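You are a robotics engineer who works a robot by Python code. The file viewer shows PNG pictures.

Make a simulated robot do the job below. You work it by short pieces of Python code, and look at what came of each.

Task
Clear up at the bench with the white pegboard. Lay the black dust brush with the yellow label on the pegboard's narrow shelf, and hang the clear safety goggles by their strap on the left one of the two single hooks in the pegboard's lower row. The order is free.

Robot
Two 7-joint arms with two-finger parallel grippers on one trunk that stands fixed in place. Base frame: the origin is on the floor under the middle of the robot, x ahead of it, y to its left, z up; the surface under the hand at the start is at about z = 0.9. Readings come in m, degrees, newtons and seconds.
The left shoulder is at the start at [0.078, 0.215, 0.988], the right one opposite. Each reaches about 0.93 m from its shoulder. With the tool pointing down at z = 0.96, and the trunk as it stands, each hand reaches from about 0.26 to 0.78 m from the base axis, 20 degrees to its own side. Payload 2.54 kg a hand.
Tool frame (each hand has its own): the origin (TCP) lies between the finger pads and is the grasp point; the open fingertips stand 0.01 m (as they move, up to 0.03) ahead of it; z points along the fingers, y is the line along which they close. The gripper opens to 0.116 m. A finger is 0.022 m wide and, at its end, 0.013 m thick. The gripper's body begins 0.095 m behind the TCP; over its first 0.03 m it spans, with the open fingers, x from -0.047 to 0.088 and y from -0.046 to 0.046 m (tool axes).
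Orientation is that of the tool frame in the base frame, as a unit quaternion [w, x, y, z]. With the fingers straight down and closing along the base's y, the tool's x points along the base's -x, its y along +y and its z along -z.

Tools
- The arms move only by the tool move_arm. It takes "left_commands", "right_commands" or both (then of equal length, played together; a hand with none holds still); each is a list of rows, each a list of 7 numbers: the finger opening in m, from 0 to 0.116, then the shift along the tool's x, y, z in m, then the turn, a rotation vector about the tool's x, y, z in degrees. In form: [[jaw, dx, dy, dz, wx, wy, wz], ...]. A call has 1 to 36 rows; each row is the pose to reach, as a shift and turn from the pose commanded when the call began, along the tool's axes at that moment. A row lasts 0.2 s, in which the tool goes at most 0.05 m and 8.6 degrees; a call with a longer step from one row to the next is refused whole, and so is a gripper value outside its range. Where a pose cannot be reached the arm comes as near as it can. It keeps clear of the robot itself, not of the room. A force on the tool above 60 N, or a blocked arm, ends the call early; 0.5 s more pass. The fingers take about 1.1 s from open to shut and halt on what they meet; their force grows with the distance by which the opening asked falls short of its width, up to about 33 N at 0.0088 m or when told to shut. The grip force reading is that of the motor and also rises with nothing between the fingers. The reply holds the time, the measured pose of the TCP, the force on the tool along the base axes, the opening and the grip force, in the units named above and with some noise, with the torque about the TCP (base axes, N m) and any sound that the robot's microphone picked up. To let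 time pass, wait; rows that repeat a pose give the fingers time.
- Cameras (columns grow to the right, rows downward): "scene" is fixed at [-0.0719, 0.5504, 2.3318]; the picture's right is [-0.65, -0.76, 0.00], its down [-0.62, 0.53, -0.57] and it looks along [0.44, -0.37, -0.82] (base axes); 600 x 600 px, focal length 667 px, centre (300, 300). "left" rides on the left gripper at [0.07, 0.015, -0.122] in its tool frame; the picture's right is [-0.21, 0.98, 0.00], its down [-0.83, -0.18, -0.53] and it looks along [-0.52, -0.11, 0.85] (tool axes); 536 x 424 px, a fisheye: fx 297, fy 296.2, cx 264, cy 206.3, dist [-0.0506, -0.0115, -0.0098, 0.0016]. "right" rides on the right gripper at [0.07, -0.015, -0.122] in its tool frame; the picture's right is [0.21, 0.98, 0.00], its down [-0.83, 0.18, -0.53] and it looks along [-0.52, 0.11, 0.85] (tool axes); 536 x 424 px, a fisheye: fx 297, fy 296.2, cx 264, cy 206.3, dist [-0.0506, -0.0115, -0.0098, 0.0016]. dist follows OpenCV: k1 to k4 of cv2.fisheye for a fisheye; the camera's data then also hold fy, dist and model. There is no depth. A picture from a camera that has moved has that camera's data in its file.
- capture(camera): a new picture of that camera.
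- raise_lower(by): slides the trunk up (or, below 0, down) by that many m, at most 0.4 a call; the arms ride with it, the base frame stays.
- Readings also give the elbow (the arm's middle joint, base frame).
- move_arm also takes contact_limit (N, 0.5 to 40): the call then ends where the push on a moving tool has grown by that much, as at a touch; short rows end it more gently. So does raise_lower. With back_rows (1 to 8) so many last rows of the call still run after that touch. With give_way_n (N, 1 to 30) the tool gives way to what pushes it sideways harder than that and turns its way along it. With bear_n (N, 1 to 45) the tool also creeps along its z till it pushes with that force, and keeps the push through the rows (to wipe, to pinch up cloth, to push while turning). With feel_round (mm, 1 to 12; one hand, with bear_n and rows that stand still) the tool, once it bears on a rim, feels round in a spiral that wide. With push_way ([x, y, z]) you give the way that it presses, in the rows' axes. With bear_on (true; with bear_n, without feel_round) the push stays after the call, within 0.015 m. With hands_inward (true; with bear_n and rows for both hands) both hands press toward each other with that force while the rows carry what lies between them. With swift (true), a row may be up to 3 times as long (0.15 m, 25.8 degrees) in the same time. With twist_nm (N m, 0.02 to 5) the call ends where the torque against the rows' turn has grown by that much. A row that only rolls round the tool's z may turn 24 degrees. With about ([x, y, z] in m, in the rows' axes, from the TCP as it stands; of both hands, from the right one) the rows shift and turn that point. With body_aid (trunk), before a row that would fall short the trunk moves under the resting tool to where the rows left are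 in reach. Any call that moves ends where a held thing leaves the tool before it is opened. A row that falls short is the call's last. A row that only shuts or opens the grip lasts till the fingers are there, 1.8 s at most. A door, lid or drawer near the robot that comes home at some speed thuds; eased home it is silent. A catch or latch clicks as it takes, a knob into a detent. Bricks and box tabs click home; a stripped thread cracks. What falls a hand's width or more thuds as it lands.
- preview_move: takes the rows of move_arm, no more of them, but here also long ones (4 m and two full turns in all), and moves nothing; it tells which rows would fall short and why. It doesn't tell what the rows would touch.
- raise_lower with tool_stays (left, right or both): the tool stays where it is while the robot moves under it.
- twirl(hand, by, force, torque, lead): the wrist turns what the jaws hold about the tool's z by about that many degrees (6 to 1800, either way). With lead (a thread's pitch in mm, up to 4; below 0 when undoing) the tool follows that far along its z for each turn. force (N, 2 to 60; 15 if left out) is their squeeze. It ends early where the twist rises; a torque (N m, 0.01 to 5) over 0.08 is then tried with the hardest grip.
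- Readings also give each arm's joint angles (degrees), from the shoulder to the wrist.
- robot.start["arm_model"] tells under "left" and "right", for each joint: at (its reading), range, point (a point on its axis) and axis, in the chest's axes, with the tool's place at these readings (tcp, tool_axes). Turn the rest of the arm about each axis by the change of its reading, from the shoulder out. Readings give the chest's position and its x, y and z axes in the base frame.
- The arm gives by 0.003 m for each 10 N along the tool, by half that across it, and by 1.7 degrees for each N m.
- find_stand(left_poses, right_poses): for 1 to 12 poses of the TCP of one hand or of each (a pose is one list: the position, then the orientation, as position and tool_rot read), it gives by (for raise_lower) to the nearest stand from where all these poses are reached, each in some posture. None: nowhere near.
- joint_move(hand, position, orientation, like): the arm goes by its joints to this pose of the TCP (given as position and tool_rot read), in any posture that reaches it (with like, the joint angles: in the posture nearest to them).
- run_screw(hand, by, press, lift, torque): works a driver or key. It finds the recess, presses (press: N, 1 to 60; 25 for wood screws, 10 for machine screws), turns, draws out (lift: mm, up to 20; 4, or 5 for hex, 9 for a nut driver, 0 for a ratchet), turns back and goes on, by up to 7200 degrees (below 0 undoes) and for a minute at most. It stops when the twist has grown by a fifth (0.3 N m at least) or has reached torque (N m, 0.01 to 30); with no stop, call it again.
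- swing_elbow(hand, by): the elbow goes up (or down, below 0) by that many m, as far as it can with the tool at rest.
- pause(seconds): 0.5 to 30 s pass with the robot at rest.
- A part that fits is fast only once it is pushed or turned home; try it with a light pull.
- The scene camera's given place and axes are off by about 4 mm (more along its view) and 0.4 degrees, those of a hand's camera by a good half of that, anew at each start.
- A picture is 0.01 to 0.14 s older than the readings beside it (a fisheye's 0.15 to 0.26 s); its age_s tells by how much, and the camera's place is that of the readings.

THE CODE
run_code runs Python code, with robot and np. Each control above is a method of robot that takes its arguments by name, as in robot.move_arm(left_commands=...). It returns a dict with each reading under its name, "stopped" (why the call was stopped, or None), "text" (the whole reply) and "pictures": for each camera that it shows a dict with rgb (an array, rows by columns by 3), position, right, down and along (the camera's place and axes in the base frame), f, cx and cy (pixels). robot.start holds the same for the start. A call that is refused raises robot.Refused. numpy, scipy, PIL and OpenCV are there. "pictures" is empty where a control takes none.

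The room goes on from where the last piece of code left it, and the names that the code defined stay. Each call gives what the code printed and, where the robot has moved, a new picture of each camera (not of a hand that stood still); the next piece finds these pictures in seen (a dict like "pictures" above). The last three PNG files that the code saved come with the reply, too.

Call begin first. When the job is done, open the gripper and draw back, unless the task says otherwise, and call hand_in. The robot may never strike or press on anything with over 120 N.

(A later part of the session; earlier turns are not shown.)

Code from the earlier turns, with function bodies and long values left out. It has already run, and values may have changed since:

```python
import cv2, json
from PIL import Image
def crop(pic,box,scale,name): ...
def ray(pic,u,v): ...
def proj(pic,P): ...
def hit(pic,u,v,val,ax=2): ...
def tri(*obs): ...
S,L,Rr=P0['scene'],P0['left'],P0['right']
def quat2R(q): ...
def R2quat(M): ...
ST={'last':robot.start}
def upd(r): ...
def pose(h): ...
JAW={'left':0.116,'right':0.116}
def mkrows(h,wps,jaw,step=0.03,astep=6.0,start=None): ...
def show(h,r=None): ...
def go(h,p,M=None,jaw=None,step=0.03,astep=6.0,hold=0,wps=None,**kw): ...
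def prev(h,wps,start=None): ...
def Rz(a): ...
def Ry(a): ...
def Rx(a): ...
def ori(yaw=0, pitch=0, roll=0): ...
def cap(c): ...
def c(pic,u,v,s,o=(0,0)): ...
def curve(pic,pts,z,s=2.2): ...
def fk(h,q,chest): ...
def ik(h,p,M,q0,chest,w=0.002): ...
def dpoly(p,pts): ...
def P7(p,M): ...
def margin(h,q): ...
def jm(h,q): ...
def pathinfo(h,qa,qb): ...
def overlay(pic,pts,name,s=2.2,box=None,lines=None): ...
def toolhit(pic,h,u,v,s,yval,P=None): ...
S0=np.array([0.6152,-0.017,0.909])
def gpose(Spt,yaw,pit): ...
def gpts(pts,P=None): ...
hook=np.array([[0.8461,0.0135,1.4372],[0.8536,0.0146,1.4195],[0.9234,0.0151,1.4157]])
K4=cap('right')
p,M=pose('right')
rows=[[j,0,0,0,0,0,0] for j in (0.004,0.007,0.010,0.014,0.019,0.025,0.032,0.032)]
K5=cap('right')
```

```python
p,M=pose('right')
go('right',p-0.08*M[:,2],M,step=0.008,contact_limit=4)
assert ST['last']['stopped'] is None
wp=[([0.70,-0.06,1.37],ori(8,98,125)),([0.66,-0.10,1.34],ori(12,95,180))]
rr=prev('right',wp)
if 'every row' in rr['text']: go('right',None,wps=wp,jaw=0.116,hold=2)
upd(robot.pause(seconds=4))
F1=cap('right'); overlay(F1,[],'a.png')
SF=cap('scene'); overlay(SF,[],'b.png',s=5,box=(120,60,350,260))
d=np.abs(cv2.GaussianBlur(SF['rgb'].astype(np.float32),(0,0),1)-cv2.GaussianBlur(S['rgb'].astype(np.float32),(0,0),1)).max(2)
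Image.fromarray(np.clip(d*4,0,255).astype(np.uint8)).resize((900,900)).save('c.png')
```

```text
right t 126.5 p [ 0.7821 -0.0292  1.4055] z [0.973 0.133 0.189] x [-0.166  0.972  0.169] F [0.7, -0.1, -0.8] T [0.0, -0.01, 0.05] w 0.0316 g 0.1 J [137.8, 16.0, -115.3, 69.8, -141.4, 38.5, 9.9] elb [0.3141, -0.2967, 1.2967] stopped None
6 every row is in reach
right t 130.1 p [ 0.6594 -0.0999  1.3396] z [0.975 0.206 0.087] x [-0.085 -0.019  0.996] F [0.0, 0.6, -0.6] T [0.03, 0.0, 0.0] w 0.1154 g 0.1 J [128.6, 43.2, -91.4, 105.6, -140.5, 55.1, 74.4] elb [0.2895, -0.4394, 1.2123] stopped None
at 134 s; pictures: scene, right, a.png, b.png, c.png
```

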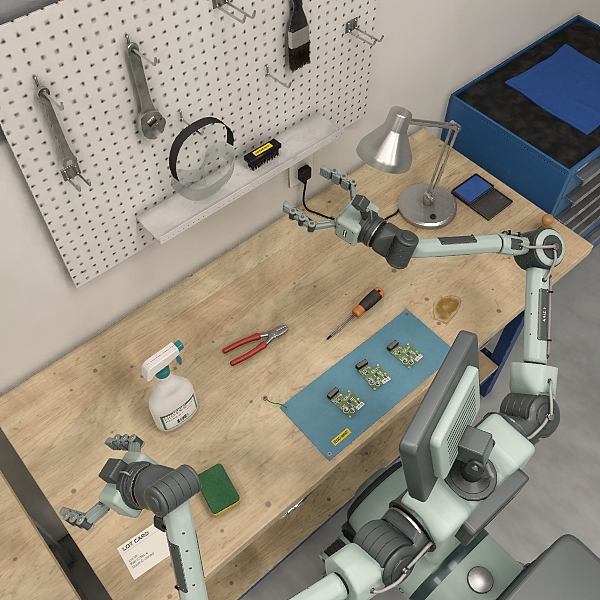

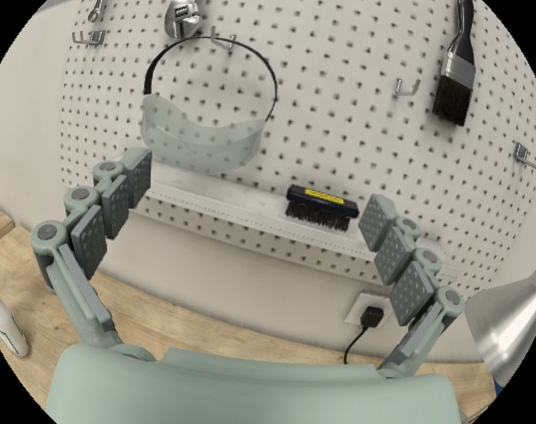

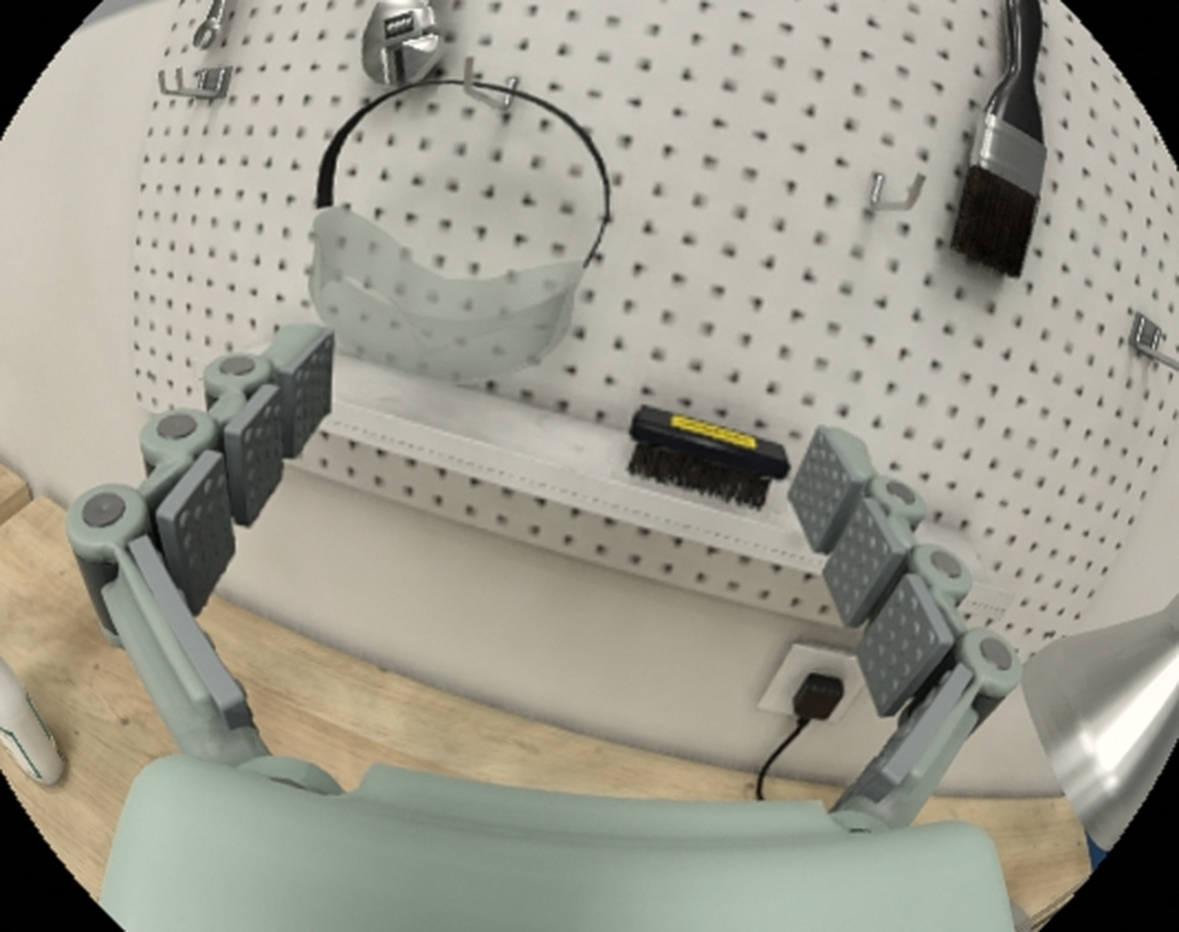

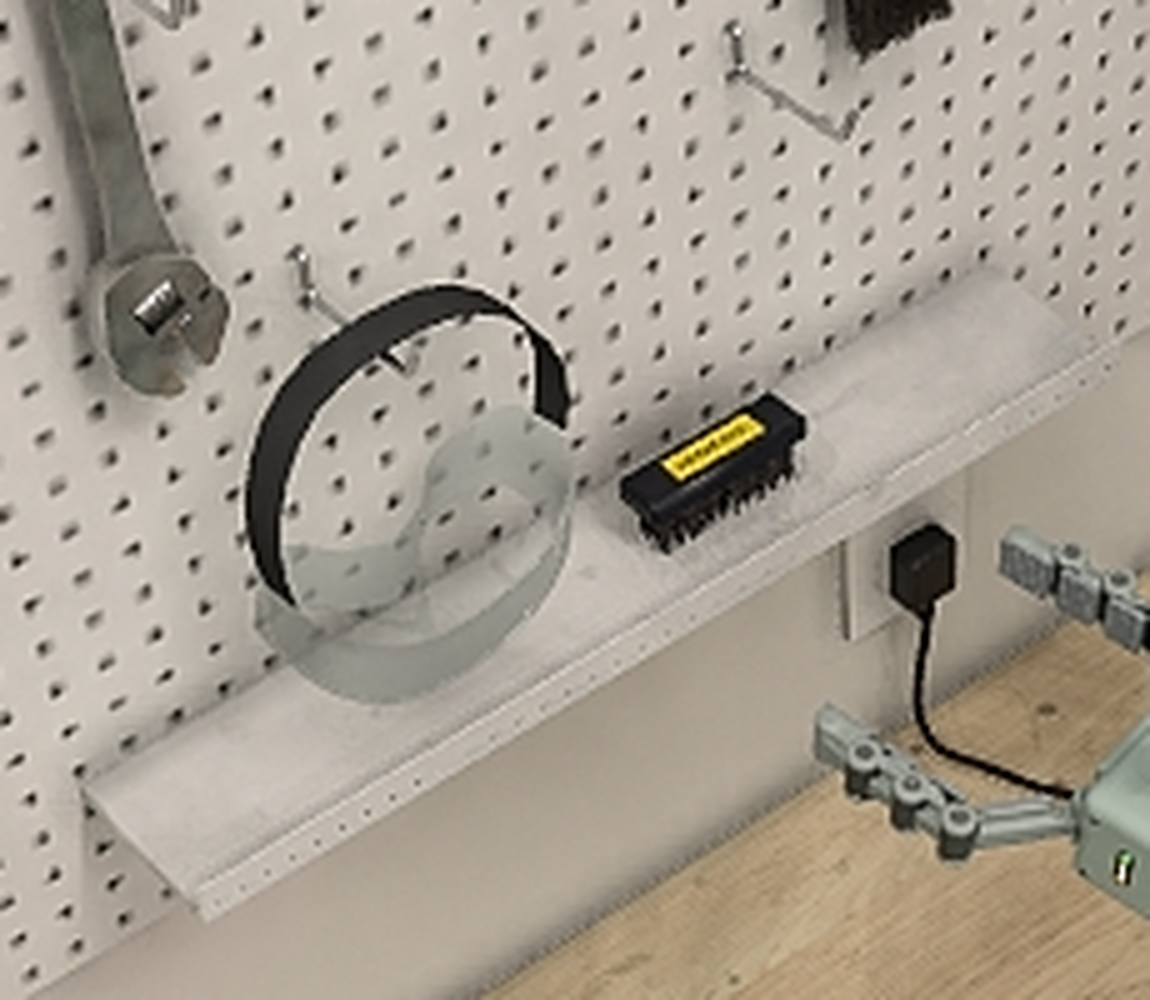

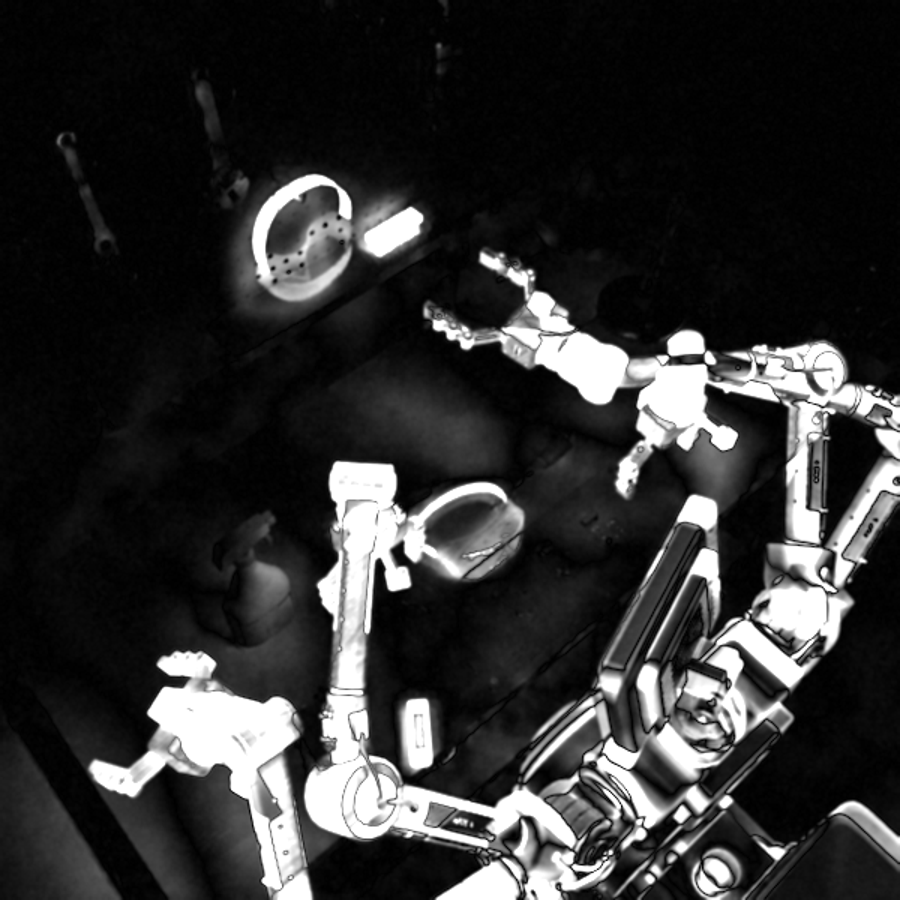

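```python
ims=[]
for i in range(3):
    upd(robot.pause(seconds=2.3)); ims.append(cap('right')['rgb'][15:245,125:375])
Image.fromarray(np.hstack(ims)).resize((1500,460),Image.LANCZOS).save('a.png')
show('right'); show('left')
```

```text
right t 141.0 p [ 0.6593 -0.0998  1.3398] z [0.974 0.206 0.091] x [-0.089 -0.016  0.996] F [0.3, -0.7, 0.4] T [0.01, -0.03, 0.01] w 0.1154 g 0.0 J [128.7, 43.1, -91.4, 105.6, -140.5, 55.1, 74.3] elb [0.2895, -0.4394, 1.2123] stopped None
left t 141.0 p [0.448  0.5502 1.2713] z [ 0.692  0.327 -0.644] x [-0.582 -0.274 -0.765] F [-0.4, 1.0, 0.2] T [0.0, 0.0, 0.01] w 0.116 g 0.0 J [154.2, 77.4, -93.8, 94.1, -104.5, 107.4, -151.1] elb [0.1198, 0.5497, 1.1349] stopped None
at 141 s; pictures: scene, a.png
```

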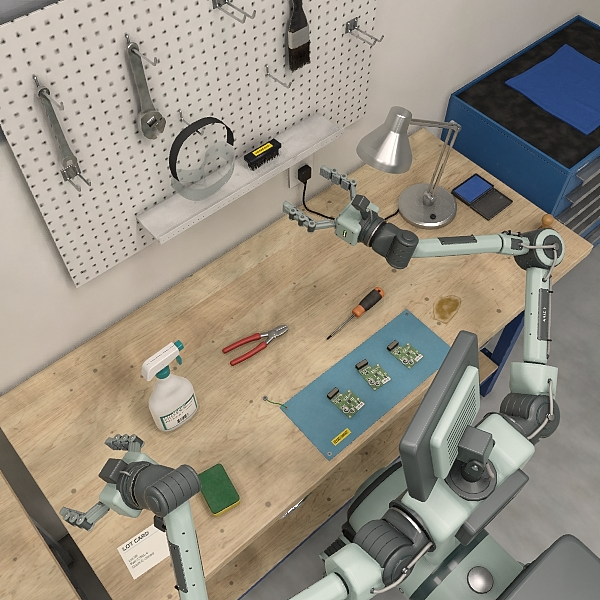

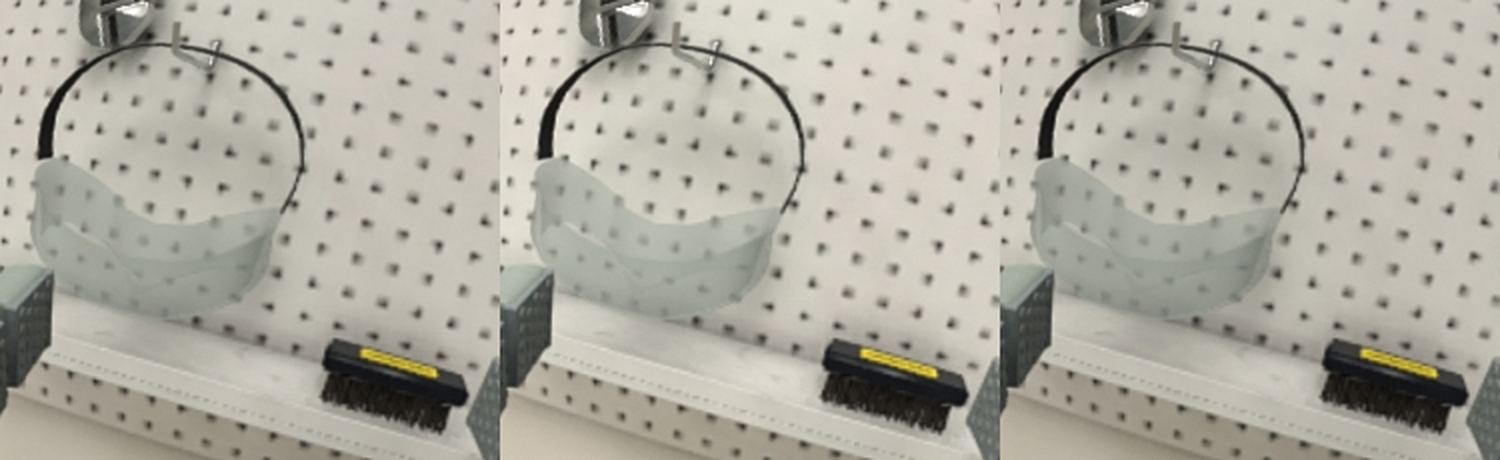

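Request:
hand_in()

```text
Handed in.
```

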